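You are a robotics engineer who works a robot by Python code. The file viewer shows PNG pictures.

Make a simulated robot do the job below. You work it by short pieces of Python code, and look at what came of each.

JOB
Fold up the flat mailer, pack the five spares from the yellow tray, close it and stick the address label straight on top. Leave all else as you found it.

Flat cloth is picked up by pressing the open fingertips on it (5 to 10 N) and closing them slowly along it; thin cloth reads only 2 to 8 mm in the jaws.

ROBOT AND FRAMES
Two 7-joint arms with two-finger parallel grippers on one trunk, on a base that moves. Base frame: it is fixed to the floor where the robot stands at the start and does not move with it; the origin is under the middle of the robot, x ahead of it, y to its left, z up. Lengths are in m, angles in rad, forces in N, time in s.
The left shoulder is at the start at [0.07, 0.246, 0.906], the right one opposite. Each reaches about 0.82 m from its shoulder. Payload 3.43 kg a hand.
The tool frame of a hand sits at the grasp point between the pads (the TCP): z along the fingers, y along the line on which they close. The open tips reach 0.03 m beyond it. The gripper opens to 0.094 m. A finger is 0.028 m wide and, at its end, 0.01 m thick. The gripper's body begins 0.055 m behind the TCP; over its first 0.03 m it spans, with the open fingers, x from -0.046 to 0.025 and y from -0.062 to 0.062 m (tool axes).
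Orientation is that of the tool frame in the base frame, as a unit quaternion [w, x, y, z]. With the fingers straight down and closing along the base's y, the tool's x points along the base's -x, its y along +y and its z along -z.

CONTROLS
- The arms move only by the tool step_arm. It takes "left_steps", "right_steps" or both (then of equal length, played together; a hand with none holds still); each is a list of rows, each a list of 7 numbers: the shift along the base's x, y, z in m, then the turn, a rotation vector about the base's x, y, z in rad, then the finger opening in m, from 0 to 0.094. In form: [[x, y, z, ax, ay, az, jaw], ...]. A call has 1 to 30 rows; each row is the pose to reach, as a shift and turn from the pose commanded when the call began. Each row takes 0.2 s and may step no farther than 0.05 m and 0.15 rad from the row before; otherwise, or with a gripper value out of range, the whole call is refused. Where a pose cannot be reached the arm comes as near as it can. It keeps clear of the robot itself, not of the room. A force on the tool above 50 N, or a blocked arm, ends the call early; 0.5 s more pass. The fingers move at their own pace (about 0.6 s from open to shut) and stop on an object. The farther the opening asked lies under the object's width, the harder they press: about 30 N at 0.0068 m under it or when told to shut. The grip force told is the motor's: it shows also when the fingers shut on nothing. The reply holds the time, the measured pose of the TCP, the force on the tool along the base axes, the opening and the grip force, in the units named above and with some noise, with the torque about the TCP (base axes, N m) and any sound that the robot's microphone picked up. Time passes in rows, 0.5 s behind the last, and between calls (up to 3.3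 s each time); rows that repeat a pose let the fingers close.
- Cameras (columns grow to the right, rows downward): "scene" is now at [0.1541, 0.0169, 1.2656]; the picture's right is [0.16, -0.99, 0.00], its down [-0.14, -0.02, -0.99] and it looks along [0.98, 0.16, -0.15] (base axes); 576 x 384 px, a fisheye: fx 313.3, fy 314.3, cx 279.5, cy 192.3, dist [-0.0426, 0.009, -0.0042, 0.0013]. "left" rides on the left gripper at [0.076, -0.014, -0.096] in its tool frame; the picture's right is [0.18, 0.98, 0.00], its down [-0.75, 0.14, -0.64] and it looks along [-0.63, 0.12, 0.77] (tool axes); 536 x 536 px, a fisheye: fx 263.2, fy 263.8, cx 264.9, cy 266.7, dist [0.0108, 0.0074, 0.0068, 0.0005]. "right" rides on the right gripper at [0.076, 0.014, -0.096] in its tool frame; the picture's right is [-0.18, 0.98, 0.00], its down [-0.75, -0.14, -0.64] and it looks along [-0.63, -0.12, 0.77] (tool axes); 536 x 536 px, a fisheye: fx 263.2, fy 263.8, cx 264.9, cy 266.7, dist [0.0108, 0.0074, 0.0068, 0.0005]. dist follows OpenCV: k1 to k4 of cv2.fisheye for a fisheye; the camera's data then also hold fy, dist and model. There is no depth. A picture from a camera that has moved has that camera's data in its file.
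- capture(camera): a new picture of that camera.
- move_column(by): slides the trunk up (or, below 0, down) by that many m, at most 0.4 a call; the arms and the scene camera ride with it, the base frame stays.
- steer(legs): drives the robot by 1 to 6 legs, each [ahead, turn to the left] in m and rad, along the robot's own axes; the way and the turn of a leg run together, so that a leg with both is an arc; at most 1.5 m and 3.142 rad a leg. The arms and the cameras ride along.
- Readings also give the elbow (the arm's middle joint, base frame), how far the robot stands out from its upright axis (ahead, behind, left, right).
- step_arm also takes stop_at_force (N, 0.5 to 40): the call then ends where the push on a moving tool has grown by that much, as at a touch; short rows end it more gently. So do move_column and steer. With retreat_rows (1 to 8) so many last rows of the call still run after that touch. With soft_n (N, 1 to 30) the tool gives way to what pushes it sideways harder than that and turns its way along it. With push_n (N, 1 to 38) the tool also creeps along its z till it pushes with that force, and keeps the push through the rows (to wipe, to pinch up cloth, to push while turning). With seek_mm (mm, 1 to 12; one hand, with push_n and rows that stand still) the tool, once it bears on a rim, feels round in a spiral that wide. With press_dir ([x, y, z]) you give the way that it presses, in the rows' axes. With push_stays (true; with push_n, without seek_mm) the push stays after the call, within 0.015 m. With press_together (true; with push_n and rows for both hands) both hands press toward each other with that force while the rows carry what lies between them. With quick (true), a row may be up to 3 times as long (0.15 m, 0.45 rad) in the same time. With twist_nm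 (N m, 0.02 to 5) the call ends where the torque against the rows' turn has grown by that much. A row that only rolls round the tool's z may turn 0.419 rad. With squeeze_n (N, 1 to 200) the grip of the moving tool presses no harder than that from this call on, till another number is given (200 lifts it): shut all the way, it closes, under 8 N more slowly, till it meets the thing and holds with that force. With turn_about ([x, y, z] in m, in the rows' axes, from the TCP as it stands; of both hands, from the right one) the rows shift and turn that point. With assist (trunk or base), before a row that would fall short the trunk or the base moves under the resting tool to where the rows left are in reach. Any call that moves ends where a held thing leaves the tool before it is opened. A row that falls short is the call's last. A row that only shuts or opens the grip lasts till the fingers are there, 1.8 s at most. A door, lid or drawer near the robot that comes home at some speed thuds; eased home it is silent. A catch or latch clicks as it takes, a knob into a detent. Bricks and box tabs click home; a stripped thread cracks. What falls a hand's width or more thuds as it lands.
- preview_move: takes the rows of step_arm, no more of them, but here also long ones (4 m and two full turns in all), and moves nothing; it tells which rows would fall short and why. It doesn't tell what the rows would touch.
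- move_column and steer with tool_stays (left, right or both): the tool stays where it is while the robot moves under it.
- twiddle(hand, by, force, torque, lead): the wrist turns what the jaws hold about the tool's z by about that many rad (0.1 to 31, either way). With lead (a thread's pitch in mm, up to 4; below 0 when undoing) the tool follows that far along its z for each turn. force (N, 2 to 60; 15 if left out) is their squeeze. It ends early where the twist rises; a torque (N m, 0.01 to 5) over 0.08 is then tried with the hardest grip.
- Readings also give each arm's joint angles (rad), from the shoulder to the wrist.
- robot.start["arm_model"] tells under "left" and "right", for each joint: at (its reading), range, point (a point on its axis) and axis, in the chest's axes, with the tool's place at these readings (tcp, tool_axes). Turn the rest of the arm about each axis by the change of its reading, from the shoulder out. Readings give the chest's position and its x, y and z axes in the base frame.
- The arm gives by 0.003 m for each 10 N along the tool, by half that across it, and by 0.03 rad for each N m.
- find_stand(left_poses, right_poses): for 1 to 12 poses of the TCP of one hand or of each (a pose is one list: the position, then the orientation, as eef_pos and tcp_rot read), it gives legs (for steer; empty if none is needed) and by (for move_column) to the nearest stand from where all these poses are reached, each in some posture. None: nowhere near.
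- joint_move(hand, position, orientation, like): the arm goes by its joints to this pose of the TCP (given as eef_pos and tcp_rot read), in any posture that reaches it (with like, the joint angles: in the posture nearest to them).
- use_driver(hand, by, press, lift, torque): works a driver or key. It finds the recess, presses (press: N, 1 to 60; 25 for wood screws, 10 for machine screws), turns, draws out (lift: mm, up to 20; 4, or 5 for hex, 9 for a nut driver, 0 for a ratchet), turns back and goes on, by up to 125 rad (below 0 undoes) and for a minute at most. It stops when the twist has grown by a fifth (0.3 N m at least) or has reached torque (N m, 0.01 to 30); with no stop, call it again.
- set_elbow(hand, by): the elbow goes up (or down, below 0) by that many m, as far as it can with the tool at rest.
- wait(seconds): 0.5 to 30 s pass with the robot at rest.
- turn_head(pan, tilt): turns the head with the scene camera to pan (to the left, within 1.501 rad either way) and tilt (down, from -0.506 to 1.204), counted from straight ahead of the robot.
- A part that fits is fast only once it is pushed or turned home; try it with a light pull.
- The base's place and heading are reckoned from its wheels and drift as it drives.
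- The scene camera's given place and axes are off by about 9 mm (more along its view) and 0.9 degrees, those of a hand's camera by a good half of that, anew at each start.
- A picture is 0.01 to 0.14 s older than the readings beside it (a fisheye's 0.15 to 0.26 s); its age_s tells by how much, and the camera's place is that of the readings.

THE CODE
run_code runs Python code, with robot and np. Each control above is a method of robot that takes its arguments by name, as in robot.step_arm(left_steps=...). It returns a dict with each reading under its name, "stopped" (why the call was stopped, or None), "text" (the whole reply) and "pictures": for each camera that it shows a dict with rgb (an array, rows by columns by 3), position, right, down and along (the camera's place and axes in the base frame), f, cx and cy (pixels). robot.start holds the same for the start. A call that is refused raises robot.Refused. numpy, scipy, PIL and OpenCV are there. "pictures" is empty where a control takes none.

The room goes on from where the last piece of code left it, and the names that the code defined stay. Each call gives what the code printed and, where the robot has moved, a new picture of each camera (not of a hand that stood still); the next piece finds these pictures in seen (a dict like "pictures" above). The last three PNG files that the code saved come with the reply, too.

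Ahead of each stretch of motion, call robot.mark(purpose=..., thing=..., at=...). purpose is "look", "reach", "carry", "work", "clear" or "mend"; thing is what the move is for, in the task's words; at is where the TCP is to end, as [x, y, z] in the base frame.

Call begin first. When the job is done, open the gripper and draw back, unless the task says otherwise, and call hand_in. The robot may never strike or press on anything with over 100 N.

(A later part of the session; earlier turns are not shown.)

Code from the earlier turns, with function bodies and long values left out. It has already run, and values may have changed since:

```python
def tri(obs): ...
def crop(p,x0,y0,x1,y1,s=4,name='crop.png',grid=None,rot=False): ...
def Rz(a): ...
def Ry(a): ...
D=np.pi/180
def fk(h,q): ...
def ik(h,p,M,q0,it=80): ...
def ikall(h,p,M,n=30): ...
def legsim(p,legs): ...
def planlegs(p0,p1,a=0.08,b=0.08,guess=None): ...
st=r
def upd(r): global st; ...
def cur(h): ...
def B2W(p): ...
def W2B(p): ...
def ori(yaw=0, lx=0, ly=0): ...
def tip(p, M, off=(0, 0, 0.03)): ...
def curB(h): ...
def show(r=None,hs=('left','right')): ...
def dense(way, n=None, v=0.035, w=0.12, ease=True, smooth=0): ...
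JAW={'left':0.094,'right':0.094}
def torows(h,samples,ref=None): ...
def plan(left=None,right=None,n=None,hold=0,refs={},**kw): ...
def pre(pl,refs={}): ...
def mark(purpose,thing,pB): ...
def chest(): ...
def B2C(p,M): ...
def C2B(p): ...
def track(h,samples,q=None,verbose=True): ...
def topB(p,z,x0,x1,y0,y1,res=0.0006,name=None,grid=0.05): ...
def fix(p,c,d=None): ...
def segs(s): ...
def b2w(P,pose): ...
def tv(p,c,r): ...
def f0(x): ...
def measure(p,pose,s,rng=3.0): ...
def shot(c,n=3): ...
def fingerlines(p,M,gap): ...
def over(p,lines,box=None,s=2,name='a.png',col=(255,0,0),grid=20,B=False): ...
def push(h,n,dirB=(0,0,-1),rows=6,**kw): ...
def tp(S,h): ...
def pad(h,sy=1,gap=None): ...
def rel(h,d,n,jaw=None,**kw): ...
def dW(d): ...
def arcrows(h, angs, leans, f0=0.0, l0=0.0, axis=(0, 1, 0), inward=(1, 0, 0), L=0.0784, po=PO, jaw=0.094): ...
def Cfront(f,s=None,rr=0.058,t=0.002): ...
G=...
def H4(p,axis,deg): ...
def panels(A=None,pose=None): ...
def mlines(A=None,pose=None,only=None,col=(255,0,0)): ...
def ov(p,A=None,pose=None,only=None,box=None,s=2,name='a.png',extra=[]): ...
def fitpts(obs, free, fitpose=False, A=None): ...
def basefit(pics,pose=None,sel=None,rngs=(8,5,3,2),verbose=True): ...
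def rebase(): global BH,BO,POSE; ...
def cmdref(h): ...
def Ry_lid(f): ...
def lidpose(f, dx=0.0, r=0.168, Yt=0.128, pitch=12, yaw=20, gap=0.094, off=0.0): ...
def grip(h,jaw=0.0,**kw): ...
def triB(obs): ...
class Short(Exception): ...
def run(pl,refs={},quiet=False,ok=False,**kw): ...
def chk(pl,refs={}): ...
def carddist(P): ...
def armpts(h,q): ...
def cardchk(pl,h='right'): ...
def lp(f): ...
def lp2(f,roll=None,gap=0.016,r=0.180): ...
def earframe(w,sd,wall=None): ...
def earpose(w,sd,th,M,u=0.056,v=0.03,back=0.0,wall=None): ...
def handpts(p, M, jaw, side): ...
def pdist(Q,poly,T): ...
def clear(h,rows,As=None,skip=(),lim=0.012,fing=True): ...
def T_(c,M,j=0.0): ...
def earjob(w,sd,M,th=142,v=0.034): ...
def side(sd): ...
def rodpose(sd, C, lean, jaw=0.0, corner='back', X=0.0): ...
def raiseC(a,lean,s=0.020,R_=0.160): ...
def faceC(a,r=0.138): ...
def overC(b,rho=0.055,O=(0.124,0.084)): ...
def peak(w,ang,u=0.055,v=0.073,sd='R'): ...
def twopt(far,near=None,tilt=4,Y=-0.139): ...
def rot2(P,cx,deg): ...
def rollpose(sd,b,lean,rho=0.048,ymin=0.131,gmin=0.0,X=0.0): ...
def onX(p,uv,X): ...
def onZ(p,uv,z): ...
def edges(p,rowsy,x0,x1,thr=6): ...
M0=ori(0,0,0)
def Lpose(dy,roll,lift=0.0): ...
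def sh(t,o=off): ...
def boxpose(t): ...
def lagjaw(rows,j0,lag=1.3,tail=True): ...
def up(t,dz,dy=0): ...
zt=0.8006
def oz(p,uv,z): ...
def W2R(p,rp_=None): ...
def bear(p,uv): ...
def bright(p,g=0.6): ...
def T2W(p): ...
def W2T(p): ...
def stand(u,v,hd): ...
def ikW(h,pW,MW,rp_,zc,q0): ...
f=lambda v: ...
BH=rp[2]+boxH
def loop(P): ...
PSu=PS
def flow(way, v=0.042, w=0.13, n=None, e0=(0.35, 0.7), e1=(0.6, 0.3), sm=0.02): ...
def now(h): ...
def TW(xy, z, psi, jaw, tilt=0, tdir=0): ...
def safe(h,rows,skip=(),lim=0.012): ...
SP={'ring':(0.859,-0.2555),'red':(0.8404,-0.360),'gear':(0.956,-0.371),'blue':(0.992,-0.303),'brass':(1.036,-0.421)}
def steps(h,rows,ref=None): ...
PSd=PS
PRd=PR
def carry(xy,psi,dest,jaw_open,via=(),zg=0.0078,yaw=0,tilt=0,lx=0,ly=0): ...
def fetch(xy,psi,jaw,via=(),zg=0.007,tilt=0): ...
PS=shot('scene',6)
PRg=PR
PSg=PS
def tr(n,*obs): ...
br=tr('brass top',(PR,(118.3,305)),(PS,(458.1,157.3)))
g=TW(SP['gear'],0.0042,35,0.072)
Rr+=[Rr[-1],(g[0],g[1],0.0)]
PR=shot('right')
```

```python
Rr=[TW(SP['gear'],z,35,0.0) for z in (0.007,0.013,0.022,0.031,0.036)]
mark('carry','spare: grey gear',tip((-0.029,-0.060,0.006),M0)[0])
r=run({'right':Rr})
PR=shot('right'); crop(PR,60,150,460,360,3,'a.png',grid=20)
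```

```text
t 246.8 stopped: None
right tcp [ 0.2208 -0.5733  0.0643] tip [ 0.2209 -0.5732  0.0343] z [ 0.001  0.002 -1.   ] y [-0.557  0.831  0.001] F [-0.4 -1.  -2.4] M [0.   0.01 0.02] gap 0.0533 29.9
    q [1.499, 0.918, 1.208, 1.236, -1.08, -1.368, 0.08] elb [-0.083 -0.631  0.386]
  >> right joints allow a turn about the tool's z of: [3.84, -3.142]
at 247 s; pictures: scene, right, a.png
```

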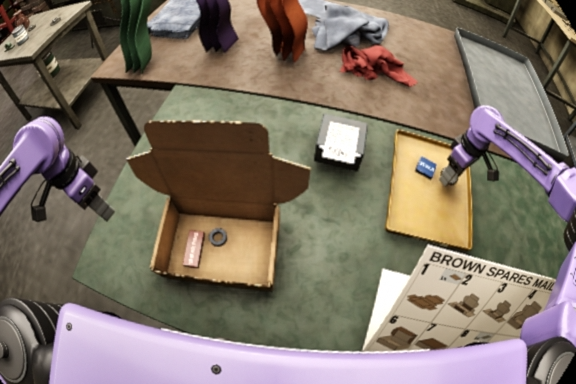

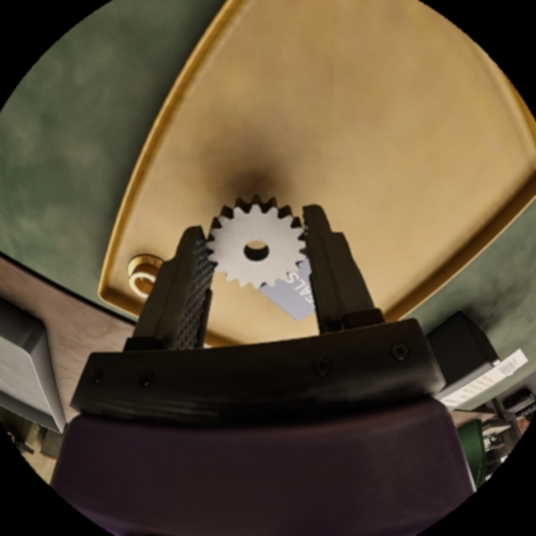

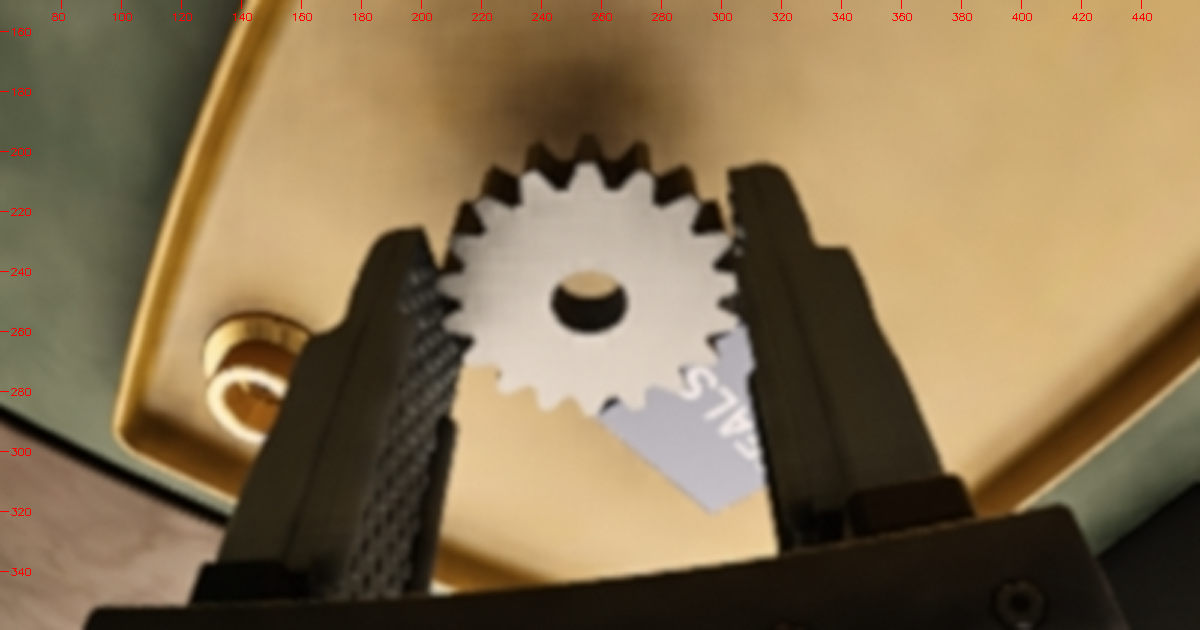

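```python
dest=(-0.030,-0.060)
way=[now('right'),TW((0.94,-0.33),0.06,28,0.0),TW((0.88,-0.21),0.075,8,0.0),TW((0.835,-0.095),0.095,-3,0.0),TW((0.755,-0.05),0.115,0,0.0),T_((-0.02,-0.085,0.112),M0,0.0),T_((*dest,0.065),M0,0.0),T_((*dest,0.005),M0,0.0)]
Rr=flow(way,v=0.034,e0=(0.3,0.55,0.8),e1=(0.75,0.45,0.2)); Rr+=[Rr[-1],(Rr[-1][0],M0,0.065)]
safe('right',Rr,skip=('base',),lim=0.006); print(steps('right',Rr)); chk({'right':Rr})
r=run({'right':Rr})
```

```text
right 25 rows; card: arm axis 0.127 hand 0.084 ikerr 0.0001 q end [ 1.54 -0.15  1.06  1.64 -1.3  -1.26  2.15]
(np.float64(0.033927259604906564), 0.08840157072967403)
t 252.1 stopped: None
right tcp [-0.029  -0.0596  0.0364] tip [-0.0291 -0.0597  0.0064] z [-0.004 -0.004 -1.   ] y [ 0.003  1.    -0.004] F [ 0.4 -0.7 -0.3] M [-0.01  0.01  0.02] gap 0.0652 0.0
    q [1.534, -0.143, 1.072, 1.642, -1.29, -1.274, 2.15] elb [ 0.007 -0.351  0.386]
  >> right joints allow a turn about the tool's z of: [0.873, -5.236]
at 252 s; pictures: scene, right
```

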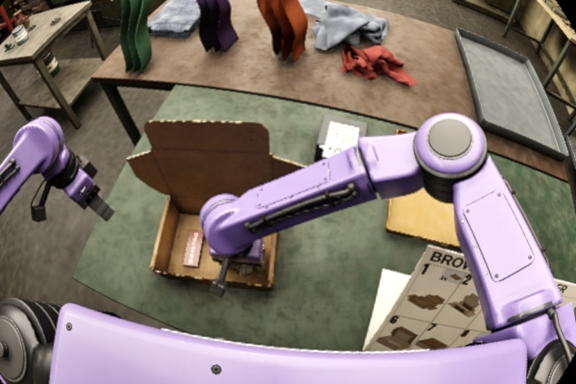

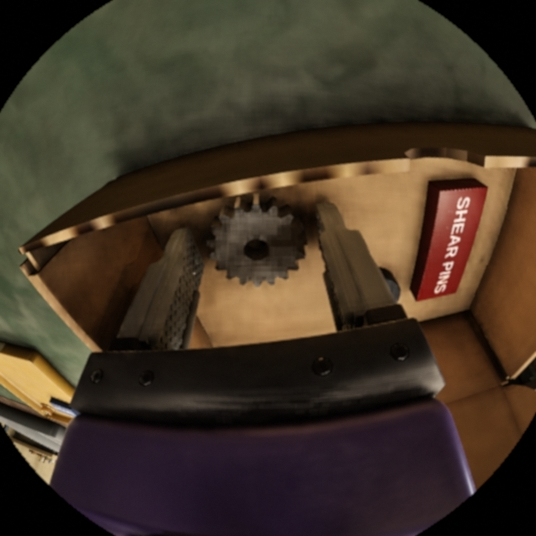

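```python
print([oz(PR,uv,.017) for uv in [(259.5,287),(297,320.5)]])
Rr=fetch(SP['blue'],-26,0.072,via=[TW((0.90,-0.21),0.115,-14,0.072),TW((0.98,-0.295),0.09,-24,0.072)],zg=0.0055); Rr+=[(Rr[-1][0],Rr[-1][1],0.0)]
safe('right',Rr,skip=('base',),lim=0.006); print(steps('right',Rr)); chk({'right':Rr})
mark('reach','spare: blue packet of seals',Rr[-1][0])
r=run({'right':Rr},squeeze_n=22); print(carddist(armpts('right',np.array(st['right_joint angles']))))
PR=shot('right'); PRh=PR; crop(PR,0,120,400,360,3,'a.png',grid=20)
```

```text
[array([ 1.0043, -0.3361,  0.8176]), array([ 1.0283, -0.2908,  0.8176])]
right 19 rows; card: arm axis 0.115 hand 0.083 ikerr 0.0001 q end [ 1.45  0.67  1.15  1.01 -1.01 -1.3   1.13]
(np.float64(0.046944322177606856), 0.07421695397030417)
t 257.5 stopped: None
right tcp [ 0.2564 -0.5204  0.0344] tip [ 0.2564 -0.5204  0.0044] z [ 0.002  0.001 -1.   ] y [0.461 0.887 0.002] F [-0.3  0.1  0.3] M [0.06 0.02 0.03] gap 0.0511 18.2
    q [1.457, 0.679, 1.14, 1.018, -1.007, -1.292, 1.127] elb [-0.04  -0.577  0.374]
  >> right joints allow a turn about the tool's z of: [2.618, -4.189]
0.11632356077307678
at 258 s; pictures: scene, right, a.png
```

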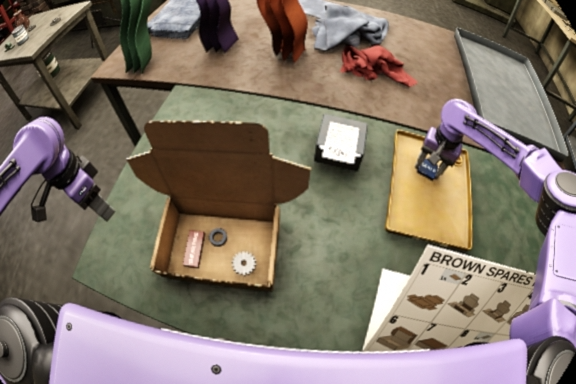

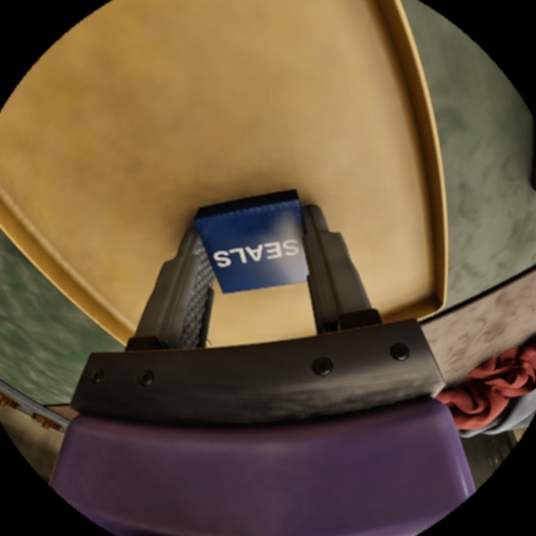

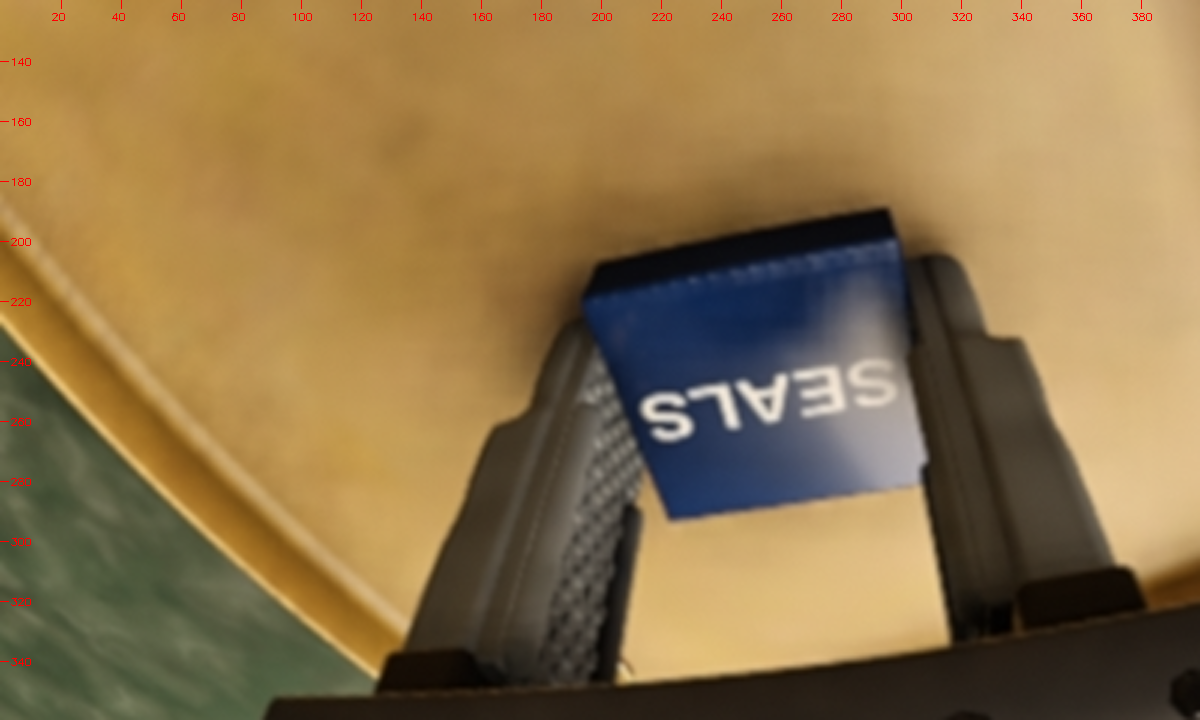

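```python
print(onZ(fix(seen['scene'],'scene'),(244,263),0.014),onZ(fix(seen['scene'],'scene'),(218,236),0.014))
dest=(0.028,-0.063)
way=[now('right'),TW(SP['blue'],0.045,-26,0.0),TW((0.96,-0.28),0.075,-22,0.0),TW((0.885,-0.20),0.09,-12,0.0),TW((0.835,-0.095),0.105,-4,0.0),TW((0.755,-0.05),0.118,0,0.0),T_((0.02,-0.088,0.115),M0,0.0),T_((*dest,0.065),M0,0.0),T_((*dest,0.0055),M0,0.0)]
Rr=flow(way,v=0.042,e0=(0.25,0.5,0.8),e1=(0.7,0.4,0.15)); Rr+=[Rr[-1],(Rr[-1][0],M0,0.062)]
safe('right',Rr,skip=('base',),lim=0.006); print(steps('right',Rr)); chk({'right':Rr})
mark('carry','spare: blue packet of seals',Rr[-1][0])
r=run({'right':Rr})
```

```text
[-0.0286 -0.0603  0.014 ] [0.0289 0.0071 0.014 ]
right 22 rows; card: arm axis 0.121 hand 0.087 ikerr 0.0001 q end [ 1.5  -0.11  1.09  1.49 -1.24 -1.29  1.97]
(np.float64(0.04062303282939242), 0.06407277288791056)
t 262.2 stopped: None
right tcp [ 0.0299 -0.0636  0.036 ] tip [ 0.0299 -0.0636  0.006 ] z [ 0.  0. -1.] y [-0.003  1.     0.   ] F [-0.9  0.   0.3] M [-0.04  0.01 -0.01] gap 0.0621 0.0
    q [1.51, -0.106, 1.105, 1.496, -1.237, -1.304, 1.965] elb [ 0.011 -0.362  0.378]
  >> right joints allow a turn about the tool's z of: [1.222, -5.061]
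at 262 s; pictures: scene, right
```

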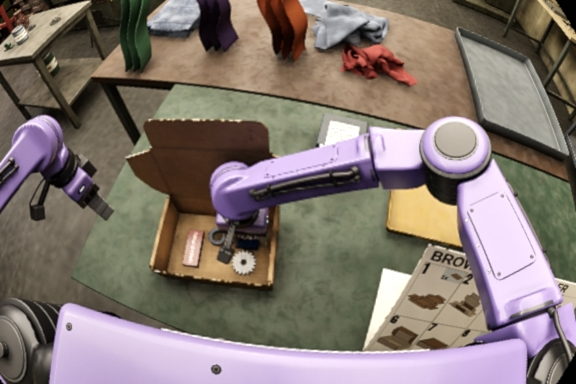

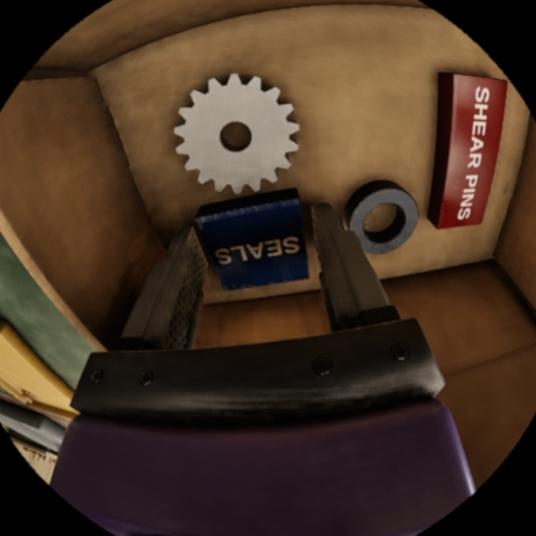

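```python
print(tr('brass',(PRg,(118.3,305)),(PSg,(458.1,157.3)),(PSu,(458,157.5))))
for tilt in (8,14,20):
    Rr=fetch(SP['brass'],-12,0.040,via=[TW((0.91,-0.23),0.115,-8,0.04,tilt/2,-15),TW((1.015,-0.395),0.085,-12,0.04,tilt,-15)],zg=0.0105,tilt=tilt); Rr+=[(Rr[-1][0],Rr[-1][1],0.0)]
    safe('right',Rr,skip=('base',),lim=0.006); print(steps('right',Rr)); pre({'right':Rr})
```

```text
brass [ 1.0374 -0.4193  0.8188] h 0.0182 [[0.6, 0.6], [0.2, 0.1], [0.1, 0.3]]
[ 1.0374 -0.4193  0.8188]
right 21 rows; card: arm axis 0.094 hand 0.083 ikerr 0.0002 q end [ 1.36  0.64  1.27  0.58 -0.99 -1.24  0.49]
(np.float64(0.046594815497530015), 0.03824392933256344)
every row is in reach
right 21 rows; card: arm axis 0.102 hand 0.083 ikerr 0.0002 q end [ 1.4   0.77  1.23  0.84 -1.15 -1.07  0.59]
(np.float64(0.0464752939244578), 0.04910353381564677)
every row is in reach
right 21 rows; card: arm axis 0.106 hand 0.083 ikerr 0.0001 q end [ 1.42  0.85  1.18  1.01 -1.32 -0.91  0.69]
(np.float64(0.046362120797289665), 0.0623811659275609)
every row is in reach
at 262 s; pictures: scene
```

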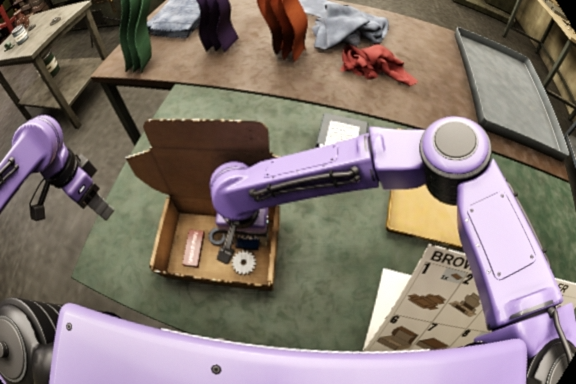

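```python
SP['brass']=(1.037,-0.4195); tilt=12
p,M,j=now('right'); t=p+M[:,2]*0.03
way=[(p,M,j),T_((t[0],t[1],0.07),M,j),T_((0.02,-0.095,0.12),M,j),TW((0.755,-0.05),0.125,0,0.05),TW((0.835,-0.095),0.12,-2,0.04),TW((0.91,-0.23),0.10,-8,0.04,6,-15),TW((1.02,-0.40),0.065,-12,0.04,tilt,-15),TW(SP['brass'],0.034,-12,0.04,tilt,-15)]
Rr=flow(way,v=0.047,e1=(0.7,0.4))
safe('right',Rr,skip=('base',),lim=0.006); chk({'right':Rr})
mark('reach','spare: brass bushing',TW(SP['brass'],0.0095,-12,0.04,tilt,-15)[0])
r=run({'right':Rr},squeeze_n=200); print(carddist(armpts('right',np.array(st['right_joint angles']))))
PR=shot('right'); 
circ=lambda c,r_,z:[((c[0]+r_*np.cos(a),c[1]+r_*np.sin(a),zt+z),(c[0]+r_*np.cos(a+.3),c[1]+r_*np.sin(a+.3),zt+z)) for a in np.arange(0,6.28,.3)]
over(PR,circ(SP['brass'],.013,.0185)+circ(SP['brass'],.02,.0055),(150,140,350,320),5,'a.png',grid=10)
```

```text
right 19 rows; card: arm axis 0.110 hand 0.086 ikerr 0.0001 q end [ 1.44  0.77  1.23  0.83 -1.1  -1.16  0.6 ]
t 267.1 stopped: None
right tcp [ 0.2968 -0.6312  0.0632] tip [ 0.3027 -0.6329  0.0338] z [ 0.197 -0.057 -0.979] y [ 0.23   0.973 -0.011] F [-0.2 -0.7  0. ] M [-0.   -0.01  0.  ] gap 0.0405 0.0
    q [1.456, 0.759, 1.19, 0.833, -1.07, -1.148, 0.595] elb [-0.053 -0.597  0.371]
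  >> right joints allow a turn about the tool's z of: [2.443, -3.665]
0.11381317339354743
at 267 s; pictures: scene, right, a.png
```

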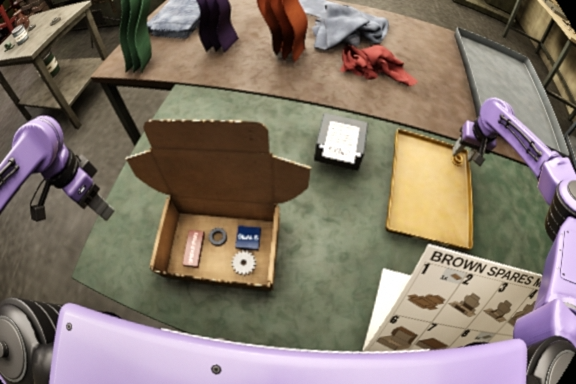

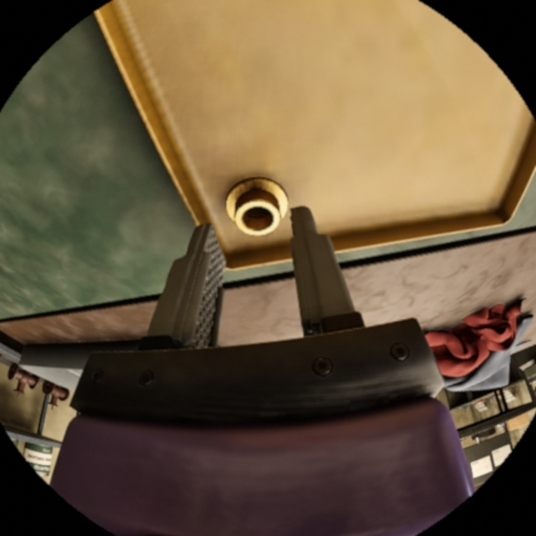

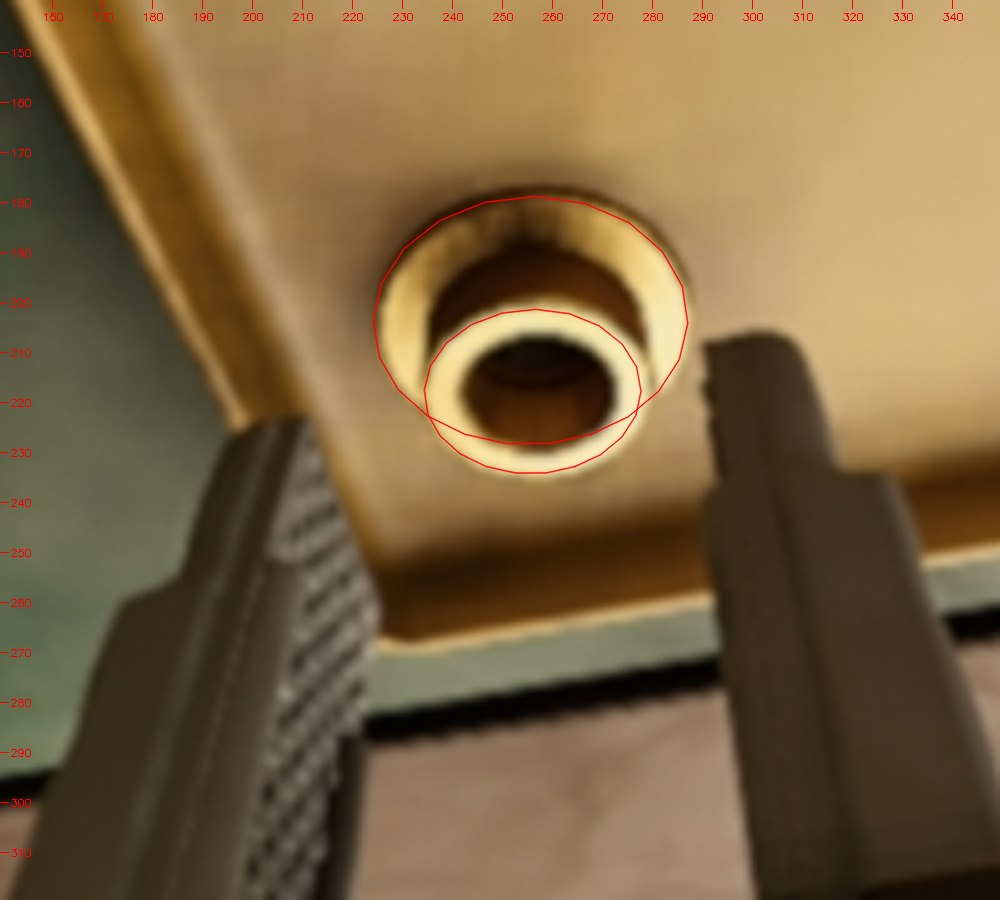

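```python
g=TW(SP['brass'],0.0100,-12,0.039,tilt,-15)
Rr=flow([now('right'),g],n=3,sm=0.001); Rr+=[g,(g[0],g[1],0.0)]
r=run({'right':Rr})
Mg=g[1]
for yaw in (12,35):
    Md=Rz(yaw*D)@Mg; dest=(-0.028,0.003)
    way=[now('right'),TW(SP['brass'],0.05,-12,0.0,tilt,-15),TW((1.0,-0.375),0.075,-12,0.0,tilt,-15),TW((0.91,-0.22),0.095,-8,0.0,8,-15),TW((0.845,-0.095),0.11,-3,0.0,6,-10),TW((0.765,-0.05),0.12,3,0.0,6,0),T_((-0.015,-0.04,0.118),Md,0.0),T_((*dest,0.065),Md,0.0),T_((*dest,0.0102),Md,0.0)]
    Rr=flow(way,v=0.04,e0=(0.25,0.5,0.8),e1=(0.7,0.4,0.15)); Rr+=[Rr[-1],(Rr[-1][0],Md,0.040)]
    safe('right',Rr,skip=('base',),lim=0.008); print(steps('right',Rr)); pre({'right':Rr})
```

```text
t 268.7 stopped: None
right tcp [ 0.2964 -0.6327  0.0396] tip [ 0.3023 -0.6344  0.0102] z [ 0.197 -0.056 -0.979] y [ 0.239  0.971 -0.008] F [ 0.2 -0.5  1. ] M [0. 0. 0.] gap 0.0268 30.2
    q [1.398, 0.712, 1.189, 0.747, -1.049, -1.105, 0.548] elb [-0.05  -0.586  0.358]
  >> right joints allow a turn about the tool's z of: [2.443, -3.491]
right 27 rows; card: arm axis 0.109 hand 0.083 ikerr 0.0001 q end [ 1.53 -0.39  1.07  1.48 -1.39 -1.38  2.37]
(np.float64(0.03905346101472599), 0.043921480692499015)
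every row is in reach
row 24 ['body-F 0.008']
row 25 ['body-F 0.008']
row 26 ['body-F 0.008']
right 27 rows; card: arm axis 0.108 hand 0.083 ikerr 0.0001 q end [ 1.54 -0.33  1.06  1.56 -1.48 -1.27  1.98]
(np.float64(0.03894256656225137), 0.06321085150804652)
every row is in reach
at 269 s; pictures: scene, right
```

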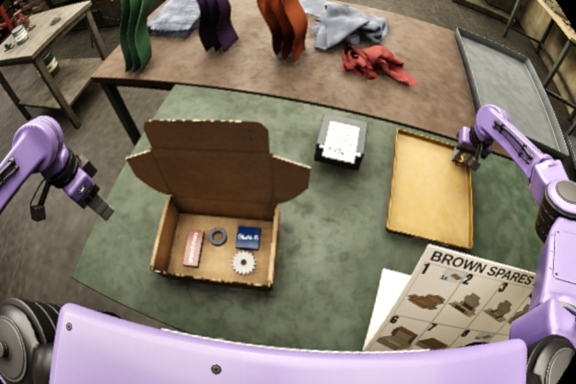

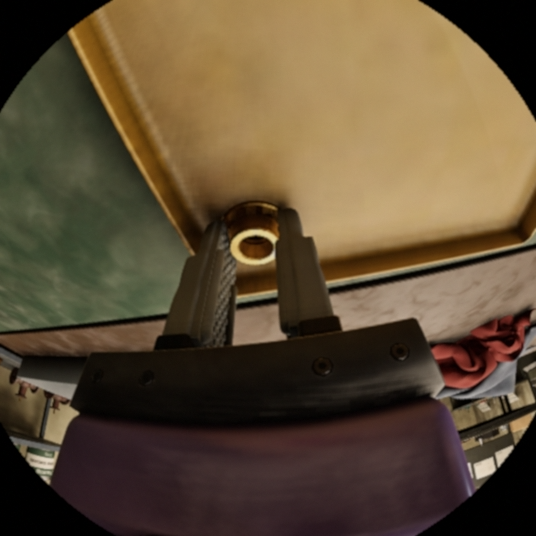

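```python
Md=Rz(24*D)@Mg; dest=(-0.026,0.003)
way=[now('right'),TW(SP['brass'],0.05,-12,0.0,tilt,-15),TW((1.0,-0.375),0.075,-12,0.0,tilt,-15),TW((0.91,-0.22),0.095,-8,0.0,8,-15),TW((0.845,-0.095),0.11,-3,0.0,6,-10),TW((0.765,-0.05),0.12,3,0.0,6,0),T_((-0.015,-0.04,0.118),Md,0.0),T_((*dest,0.065),Md,0.0),T_((*dest,0.0102),Md,0.0)]
Rr=flow(way,v=0.04,e0=(0.25,0.5,0.8),e1=(0.7,0.4,0.15)); Rr+=[Rr[-1],(Rr[-1][0],Md,0.040)]
safe('right',Rr,skip=('base',),lim=0.008); chk({'right':Rr})
mark('carry','spare: brass bushing',Rr[-1][0])
r=run({'right':Rr})
```

```text
right 27 rows; card: arm axis 0.109 hand 0.083 ikerr 0.0001 q end [ 1.57 -0.38  1.05  1.52 -1.42 -1.29  2.16]
t 274.4 stopped: None
right tcp [-0.0312  0.0011  0.0384] tip [-0.0248  0.0018  0.0091] z [ 0.211  0.025 -0.977] y [-0.186  0.982 -0.015] F [ 1.4 -1.   0.2] M [ 0.02 -0.01 -0.04] gap 0.0399 0.1
    q [1.438, -0.314, 1.121, 1.52, -1.506, -1.428, 2.173] elb [-0.01  -0.307  0.362]
  >> right joints allow a turn about the tool's z of: [0.873, -5.061]
at 274 s; pictures: scene, right
```

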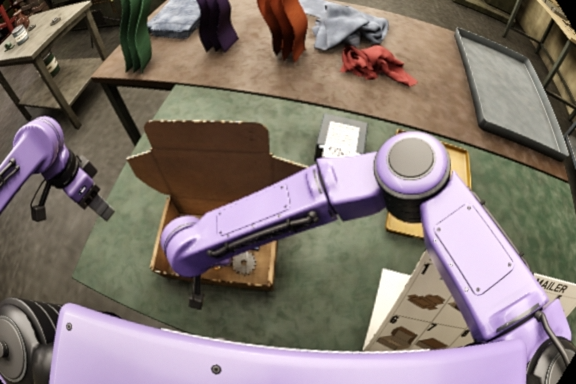

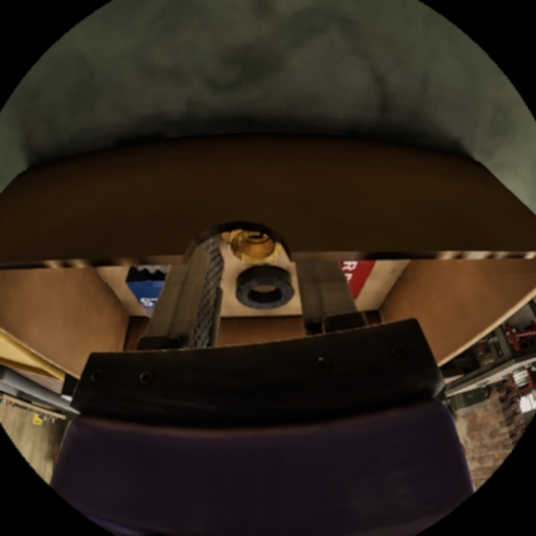

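```python
a=tr('lab nr',(PRg,(396.5,250.3)),(PSd,(353.7,163.3)))
b=tr('lab nl',(PRg,(459.5,255.5)),(PSd,(321.3,155.5)))
c=tr('disp fr',(PRg,(363,277.5)),(PSd,(363.5,153.5)))
d=tr('disp fl',(PRg,(457,281.5)),(PSd,(316.5,143)))
tr('disp fr bot',(PRg,(346,235)),(PSd,(357.7,169.8))); tr('disp fl bot',(PRg,(429,242.5)),(PSd,(313.7,160.7)))
tr('bar r',(PRg,(376.5,270.5)),(PSd,(360,156.7)))
h=(a[2]+b[2])/2-zt
e=oz(PSd,(329.3,120.7),h); f_=oz(PSd,(359.2,126.8),h); print(e,f_,'len',np.linalg.norm(e-b),np.linalg.norm(f_-a),'wid',np.linalg.norm(a-b),np.linalg.norm(e-f_))
print('heading',np.degrees(np.arctan2(*(e-b)[1::-1])),np.degrees(np.arctan2(*(f_-a)[1::-1])),np.degrees(np.arctan2(*(b-a)[1::-1]))-90,np.degrees(np.arctan2(*(d-c)[1::-1]))-90)
print('side edges',oz(PRg,(363,326.5),h),oz(PRg,(419,322),h))
crop(PRd,420,270,536,430,6,'a.png',grid=10)
```

```text
lab nr [ 0.9368 -0.0813  0.872 ] h 0.0714 [[-0.0, -0.4], [0.0, -0.2]]
lab nl [ 0.9495 -0.0034  0.8728] h 0.0722 [[-0.0, 0.0], [-0.0, 0.0]]
disp fr [ 0.9709 -0.1077  0.868 ] h 0.0674 [[-0.1, 0.5], [-0.1, 0.2]]
disp fl [0.986  0.0092 0.8732] h 0.0726 [[0.0, -0.3], [0.0, -0.1]]
disp fr bot [ 0.9688 -0.107   0.7983] h -0.0023 [[0.1, 0.8], [-0.0, 0.4]]
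disp fl bot [0.9857 0.0101 0.7993] h -0.0013 [[-0.0, -0.4], [0.0, -0.2]]
bar r [ 0.9577 -0.0975  0.8728] h 0.0722 [[0.1, -0.6], [0.1, -0.2]]
[ 1.0643 -0.0217  0.8724] [ 1.0539 -0.1003  0.8724] len 0.1162924437059148 0.11864458668779651 wid 0.07894882054657046 0.07928505533831708
heading -9.048366223996585 -9.19929908019578 -9.237881958763495 -7.359135374171203
side edges [ 1.0437 -0.0964  0.8724] [ 1.0516 -0.0193  0.8724]
at 274 s; pictures: a.png
```

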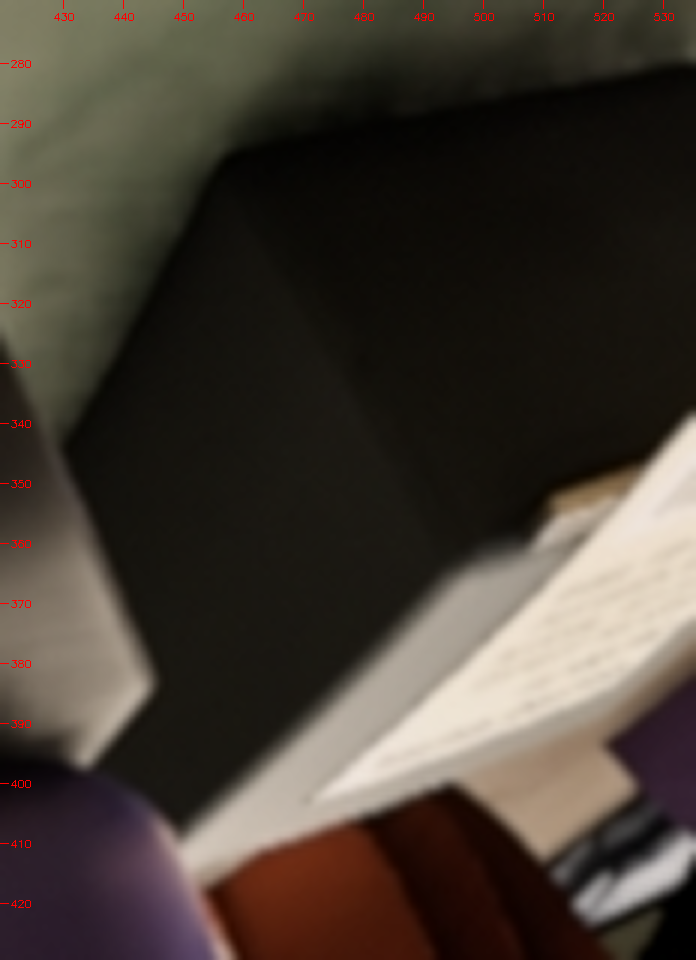

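```python
LAB=dict(near=np.array([0.943,-0.0423,0.8724]),hd=-9.1,L=0.1175,W=0.079)
def lidf(th,kap=90):
    Hh=np.array([G.a+G.H*np.cos(kap*D),0,0.0015+G.H*np.sin(kap*D)]); s=np.array([-np.cos(th*D),0,np.sin(th*D)]); n=np.array([-np.sin(th*D),0,-np.cos(th*D)]); return Hh,s,n
EY=np.array([0,1.,0])
def dustpose(sg,th,phi,jaw,kap=85,s_=0.108,w_=0.047,lam=15,back=0.0,off=0.0):
    Hh,s,n=lidf(th,kap); w=sg*EY*np.cos(phi*D)+n*np.sin(phi*D); m=-sg*EY*np.sin(phi*D)+n*np.cos(phi*D)   # m: flap's inner normal
    z=-(s*np.cos(lam*D)+w*np.sin(lam*D)); x=w*np.cos(lam*D)-s*np.sin(lam*D); M=np.c_[x,np.cross(z,x),z]
    return T_(Hh+s_*s+sg*G.yl*EY+w_*w-back*z+off*m,M,jaw)
def flappose(th,psi,jaw,kap=90,t=0.044,y=0.090,cam=1,off=0.0):
    Hh,s,n=lidf(th,kap); f=s*np.cos(psi*D)+n*np.sin(psi*D); m=-s*np.sin(psi*D)+n*np.cos(psi*D)
    z=-EY; x=cam*f; M=np.c_[x,np.cross(z,x),z]
    return T_(Hh+G.Ll*s+t*f+y*EY-off*m,M,jaw)
def toppose(th,s_=0.07,y=-0.03,kap=90,lx=12,ly=-10,clr=0.0):
    Hh,s,n=lidf(th,kap); M=ori(90,lx,ly)
    cs=[np.array([a,b,0.03]) for a in (-.014,.014) for b in (-.010,.010)]
    c=max(cs,key=lambda c:(M@c)@n); c=np.array([c[0]*0.8,c[1]*0.85,0.03])
    return (Hh+s_*s+y*EY-(0.0012+clr)*n-M@c,M,0.0)
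def simtrack(h,keys,rp_,zc,q,verbose=True):
    A=Rz(rp_[2]); c=np.array([rp_[0],rp_[1],zc]); out=[]
    for k,(nm,t) in enumerate(keys):
        for p,M,j in ([t] if k==0 else dense([keys[k-1][1],t],ease=False)):
            q,e=ik(h,A.T@(B2W(p)-c),A.T@Rz(BH)@M,q,200)
        P,Mq,pts,_=fk(h,q); K=[pts[1],pts[3],pts[5],P]; pp=np.concatenate([np.linspace(a,b,12) for a,b in zip(K[:-1],K[1:])])@A.T+c
        if verbose: print('  ',h[0],nm,q.round(2),'e %.3f'%e,'card %.3f'%carddist(pp),'wr',pts[5].round(2),'el',pts[3].round(2))
    return q
KL=[('now',now('left')),('pre',dustpose(1,95,0,.03,back=.05)),('pin',dustpose(1,95,0,0)),('50',dustpose(1,95,50,0)),('100',dustpose(1,95,100,0)),('th48',dustpose(1,48,97,0,90)),('out',dustpose(1,48,97,.02,90,back=0.04)),('f0',flappose(33,0,.03,y=0.13,cam=1)),('f50',flappose(33,50,0,cam=1)),('f100',flappose(23,100,0,cam=1))]
KR=[('up',T_((0,-0.1,0.15),M0,0.03)),('pre',dustpose(-1,95,0,.03,back=.05)),('pin',dustpose(-1,95,0,0)),('50',dustpose(-1,95,50,0)),('100',dustpose(-1,95,100,0)),('th48',dustpose(-1,48,97,0,90)),('t48',toppose(48)),('t0',toppose(0))]
rp=np.array(st['robot x, y, heading'])
for lg in ([[-0.12,0.0]],[[-0.12,0.2]],[[-0.08,0.25]]):
    rp_=legsim(rp,lg); print(lg,rp_.round(3))
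    simtrack('left',KL,rp_,1.21,np.array(st['left_joint angles'])); simtrack('right',KR,rp_,1.21,np.array(st['right_joint angles']))
```

```text
[[-0.12, 0.0]] [0.263 0.033 0.003]
   l now [ 1.73  1.43  1.34  1.88 -0.97 -1.75  0.51] e 0.000 card 0.565 wr [ 0.45  0.41 -0.02] el [0.14 0.53 0.  ]
   l pre [ 1.7   1.02  1.49  1.32 -0.59 -1.97 -0.58] e 0.000 card 0.565 wr [0.57 0.41 0.04] el [0.24 0.48 0.02]
   l pin [ 1.61  1.03  1.49  1.38 -0.69 -1.83 -0.63] e 0.000 card 0.560 wr [ 0.57  0.39 -0.01] el [0.24 0.48 0.  ]
   l 50 [ 1.72  1.23  1.38  1.81 -0.98 -1.59  0.35] e 0.000 card 0.529 wr [ 0.49  0.36 -0.  ] el [0.19 0.51 0.01]
   l 100 [ 1.84  1.11  1.26  1.95 -1.15 -1.66  1.54] e 0.000 card 0.477 wr [ 0.47  0.27 -0.  ] el [0.22 0.49 0.03]
   l th48 [ 2.26  0.75  0.04  2.5  -2.85 -1.43  2.99] e 0.018 card 0.453 wr [ 0.26  0.27 -0.17] el [0.25 0.44 0.11]
   l out [ 2.2   0.59 -0.02  2.5  -2.85 -1.61  2.99] e 0.056 card 0.458 wr [ 0.24  0.27 -0.19] el [0.28 0.41 0.12]
   l f0 [ 2.15  0.61 -0.39  1.74 -2.85  2.07  1.64] e 0.040 card 0.505 wr [ 0.37  0.51 -0.21] el [0.28 0.42 0.1 ]
   l f50 [ 1.93  0.41 -0.39  1.75 -2.85  2.3   0.47] e 0.015 card 0.469 wr [ 0.36  0.48 -0.25] el [0.32 0.37 0.07]
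   l f100 [ 1.71  0.45 -0.28  1.52 -2.85  2.32 -0.56] e 0.002 card 0.470 wr [ 0.37  0.48 -0.31] el [0.33 0.38 0.01]
   r up [ 1.67  0.08  1.36  1.46 -0.96 -1.65  1.83] e 0.000 card 0.154 wr [ 0.46  0.07 -0.04] el [ 0.36 -0.24  0.02]
   r pre [ 1.49  0.28  1.81  1.21 -0.86 -1.94 -0.02] e 0.000 card 0.131 wr [ 0.58 -0.06  0.04] el [ 0.36 -0.3  -0.02]
   r pin [ 1.4   0.26  1.79  1.21 -0.97 -1.85 -0.06] e 0.000 card 0.107 wr [ 0.58 -0.04 -0.01] el [ 0.35 -0.29 -0.04]
   r 50 [ 1.54  0.33  1.6   1.54 -1.14 -1.66  1.01] e 0.000 card 0.138 wr [ 0.5  -0.01 -0.  ] el [ 0.35 -0.31 -0.01]
   r 100 [ 1.72  0.06  1.39  1.4  -1.04 -1.72  2.01] e 0.000 card 0.178 wr [ 0.47  0.08 -0.  ] el [ 0.36 -0.24  0.04]
   r th48 [ 1.53  0.    1.12  1.97 -1.92 -2.12  2.99] e 0.000 card 0.118 wr [ 0.25  0.07 -0.16] el [ 0.36 -0.22 -0.03]
   r t48 [ 1.5  -0.26  1.43  0.72 -0.72 -1.71 -0.14] e 0.000 card 0.147 wr [ 0.55  0.12 -0.06] el [ 0.34 -0.14 -0.02]
   r t0 [ 1.45 -0.17  1.36  0.97 -0.84 -1.53 -0.07] e 0.000 card 0.119 wr [ 0.51  0.12 -0.11] el [ 0.35 -0.17 -0.04]
[[-0.12, 0.2]] [0.264 0.021 0.203]
   l now [ 1.69  1.06  1.35  1.67 -0.94 -1.71  0.44] e 0.000 card 0.588 wr [ 0.53  0.32 -0.02] el [0.24 0.49 0.01]
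   l pre [ 1.63  0.62  1.58  0.99 -0.59 -2.05 -0.66] e 0.000 card 0.572 wr [0.64 0.3  0.04] el [0.32 0.39 0.02]
   l pin [ 1.55  0.64  1.58  1.06 -0.69 -1.92 -0.7 ] e 0.000 card 0.560 wr [ 0.64  0.29 -0.01] el [ 0.32  0.39 -0.01]
   l 50 [ 1.67  0.88  1.43  1.58 -0.95 -1.58  0.27] e 0.000 card 0.529 wr [ 0.55  0.26 -0.  ] el [0.28 0.45 0.02]
   l 100 [ 1.84  0.77  1.24  1.74 -1.1  -1.55  1.4 ] e 0.000 card 0.477 wr [ 0.52  0.18 -0.  ] el [0.29 0.43 0.05]
   l th48 [ 0.67  1.29  1.86  2.42 -2.85 -1.18  1.85] e 0.000 card 0.458 wr [ 0.3   0.23 -0.16] el [ 0.14  0.52 -0.08]
   l out [-0.02  1.22  2.56  2.5  -2.85 -1.17  1.63] e 0.018 card 0.459 wr [ 0.28  0.23 -0.15] el [ 0.09  0.51 -0.12]
   l f0 [ 0.38  1.14  2.45  1.54  0.19 -1.82  0.88] e 0.000 card 0.513 wr [ 0.46  0.45 -0.22] el [ 0.14  0.5  -0.12]
   l f50 [ 0.24  1.02  2.56  1.57  0.02 -1.75 -0.02] e 0.000 card 0.470 wr [ 0.45  0.41 -0.26] el [ 0.13  0.48 -0.15]
   l f100 [ 0.29  0.83  2.56  1.33 -0.06 -1.89 -1.05] e 0.000 card 0.470 wr [ 0.46  0.41 -0.31] el [ 0.15  0.45 -0.19]
   r up [ 1.72  0.34  1.3   1.67 -0.98 -1.6   1.96] e 0.000 card 0.161 wr [ 0.47 -0.01 -0.04] el [ 0.35 -0.31  0.03]
   r pre [ 1.52  0.62  1.74  1.49 -0.83 -1.85  0.08] e 0.000 card 0.138 wr [ 0.56 -0.16  0.04] el [ 0.32 -0.39 -0.01]
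   r pin [ 1.44  0.59  1.73  1.49 -0.95 -1.75  0.04] e 0.000 card 0.116 wr [ 0.56 -0.14 -0.01] el [ 0.32 -0.38 -0.03]
   r 50 [ 1.6   0.61  1.53  1.76 -1.15 -1.62  1.13] e 0.000 card 0.149 wr [ 0.49 -0.09 -0.  ] el [ 0.32 -0.39  0.01]
   r 100 [ 1.78  0.32  1.33  1.61 -1.04 -1.7   2.15] e 0.000 card 0.185 wr [ 0.48 -0.01 -0.  ] el [ 0.35 -0.31  0.05]
   r th48 [ 1.09  0.29  1.4   2.08 -2.02 -2.55  2.99] e 0.000 card 0.021 wr [ 0.26  0.03 -0.16] el [ 0.32 -0.3  -0.14]
   r t48 [ 1.45  0.1   1.55  1.1  -0.88 -1.69  0.08] e 0.000 card 0.110 wr [ 0.56  0.02 -0.06] el [ 0.36 -0.25 -0.03]
   r t0 [ 1.38  0.15  1.49  1.26 -1.   -1.56  0.13] e 0.000 card 0.086 wr [ 0.52  0.03 -0.11] el [ 0.35 -0.26 -0.06]
[[-0.08, 0.25]] [0.304 0.024 0.253]
   l now [ 1.7   1.1   1.35  1.79 -0.95 -1.71  0.47] e 0.000 card 0.577 wr [ 0.5   0.31 -0.02] el [0.23 0.49 0.01]
   l pre [ 1.64  0.69  1.57  1.19 -0.6  -2.01 -0.6 ] e 0.000 card 0.572 wr [0.62 0.27 0.04] el [0.31 0.41 0.02]
   l pin [ 1.55  0.7   1.57  1.25 -0.7  -1.89 -0.64] e 0.000 card 0.560 wr [ 0.61  0.26 -0.01] el [ 0.31  0.41 -0.  ]
   l 50 [ 1.68  0.92  1.43  1.71 -0.97 -1.57  0.32] e 0.000 card 0.529 wr [ 0.53  0.24 -0.  ] el [0.27 0.46 0.02]
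   l 100 [ 1.85  0.79  1.25  1.86 -1.12 -1.56  1.46] e 0.000 card 0.477 wr [ 0.48  0.17 -0.  ] el [0.29 0.43 0.05]
   l th48 [-0.13  1.09  2.56  2.5  -2.85 -1.18  1.48] e 0.004 card 0.444 wr [ 0.26  0.22 -0.17] el [ 0.07  0.5  -0.15]
   l out [-0.06  1.18  2.56  2.5  -2.85 -1.13  1.54] e 0.040 card 0.462 wr [ 0.27  0.23 -0.16] el [ 0.09  0.51 -0.13]
   l f0 [ 0.35  1.2   2.42  1.64  0.2  -1.79  0.83] e 0.000 card 0.513 wr [ 0.44  0.44 -0.22] el [ 0.13  0.51 -0.11]
   l f50 [ 0.18  1.06  2.56  1.67  0.01 -1.72 -0.05] e 0.000 card 0.470 wr [ 0.43  0.4  -0.26] el [ 0.12  0.49 -0.15]
   l f100 [ 0.22  0.87  2.56  1.44 -0.08 -1.85 -1.07] e 0.000 card 0.470 wr [ 0.45  0.39 -0.31] el [ 0.14  0.46 -0.19]
   r up [ 1.75  0.42  1.28  1.86 -1.01 -1.57  2.1 ] e 0.000 card 0.174 wr [ 0.43 -0.02 -0.04] el [ 0.34 -0.34  0.04]
   r pre [ 1.55  0.79  1.7   1.74 -0.84 -1.78  0.17] e 0.000 card 0.144 wr [ 0.51 -0.18  0.04] el [ 0.29 -0.43 -0.  ]
   r pin [ 1.46  0.76  1.68  1.74 -0.96 -1.68  0.14] e 0.000 card 0.126 wr [ 0.51 -0.16 -0.01] el [ 0.3  -0.42 -0.02]
   r 50 [ 1.63  0.73  1.5   1.97 -1.16 -1.6   1.27] e 0.000 card 0.153 wr [ 0.44 -0.11 -0.  ] el [ 0.31 -0.42  0.01]
   r 100 [ 1.82  0.42  1.31  1.81 -1.04 -1.7   2.3 ] e 0.000 card 0.188 wr [ 0.44 -0.02 -0.  ] el [ 0.34 -0.34  0.06]
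   r th48 [ 2.42 -0.39  0.84  2.12 -1.37 -1.24  2.99] e 0.050 card 0.261 wr [ 0.26  0.03 -0.12] el [ 0.26 -0.12  0.18]
   r t48 [ 1.79  0.17  1.1   1.38 -0.62 -1.29 -0.01] e 0.000 card 0.182 wr [ 0.52 -0.   -0.06] el [ 0.36 -0.27  0.05]
   r t0 [ 1.74  0.16  1.04  1.5  -0.76 -1.12  0.04] e 0.000 card 0.172 wr [ 0.48  0.01 -0.11] el [ 0.36 -0.27  0.04]
at 274 s; pictures: none, as the robot has not moved
```

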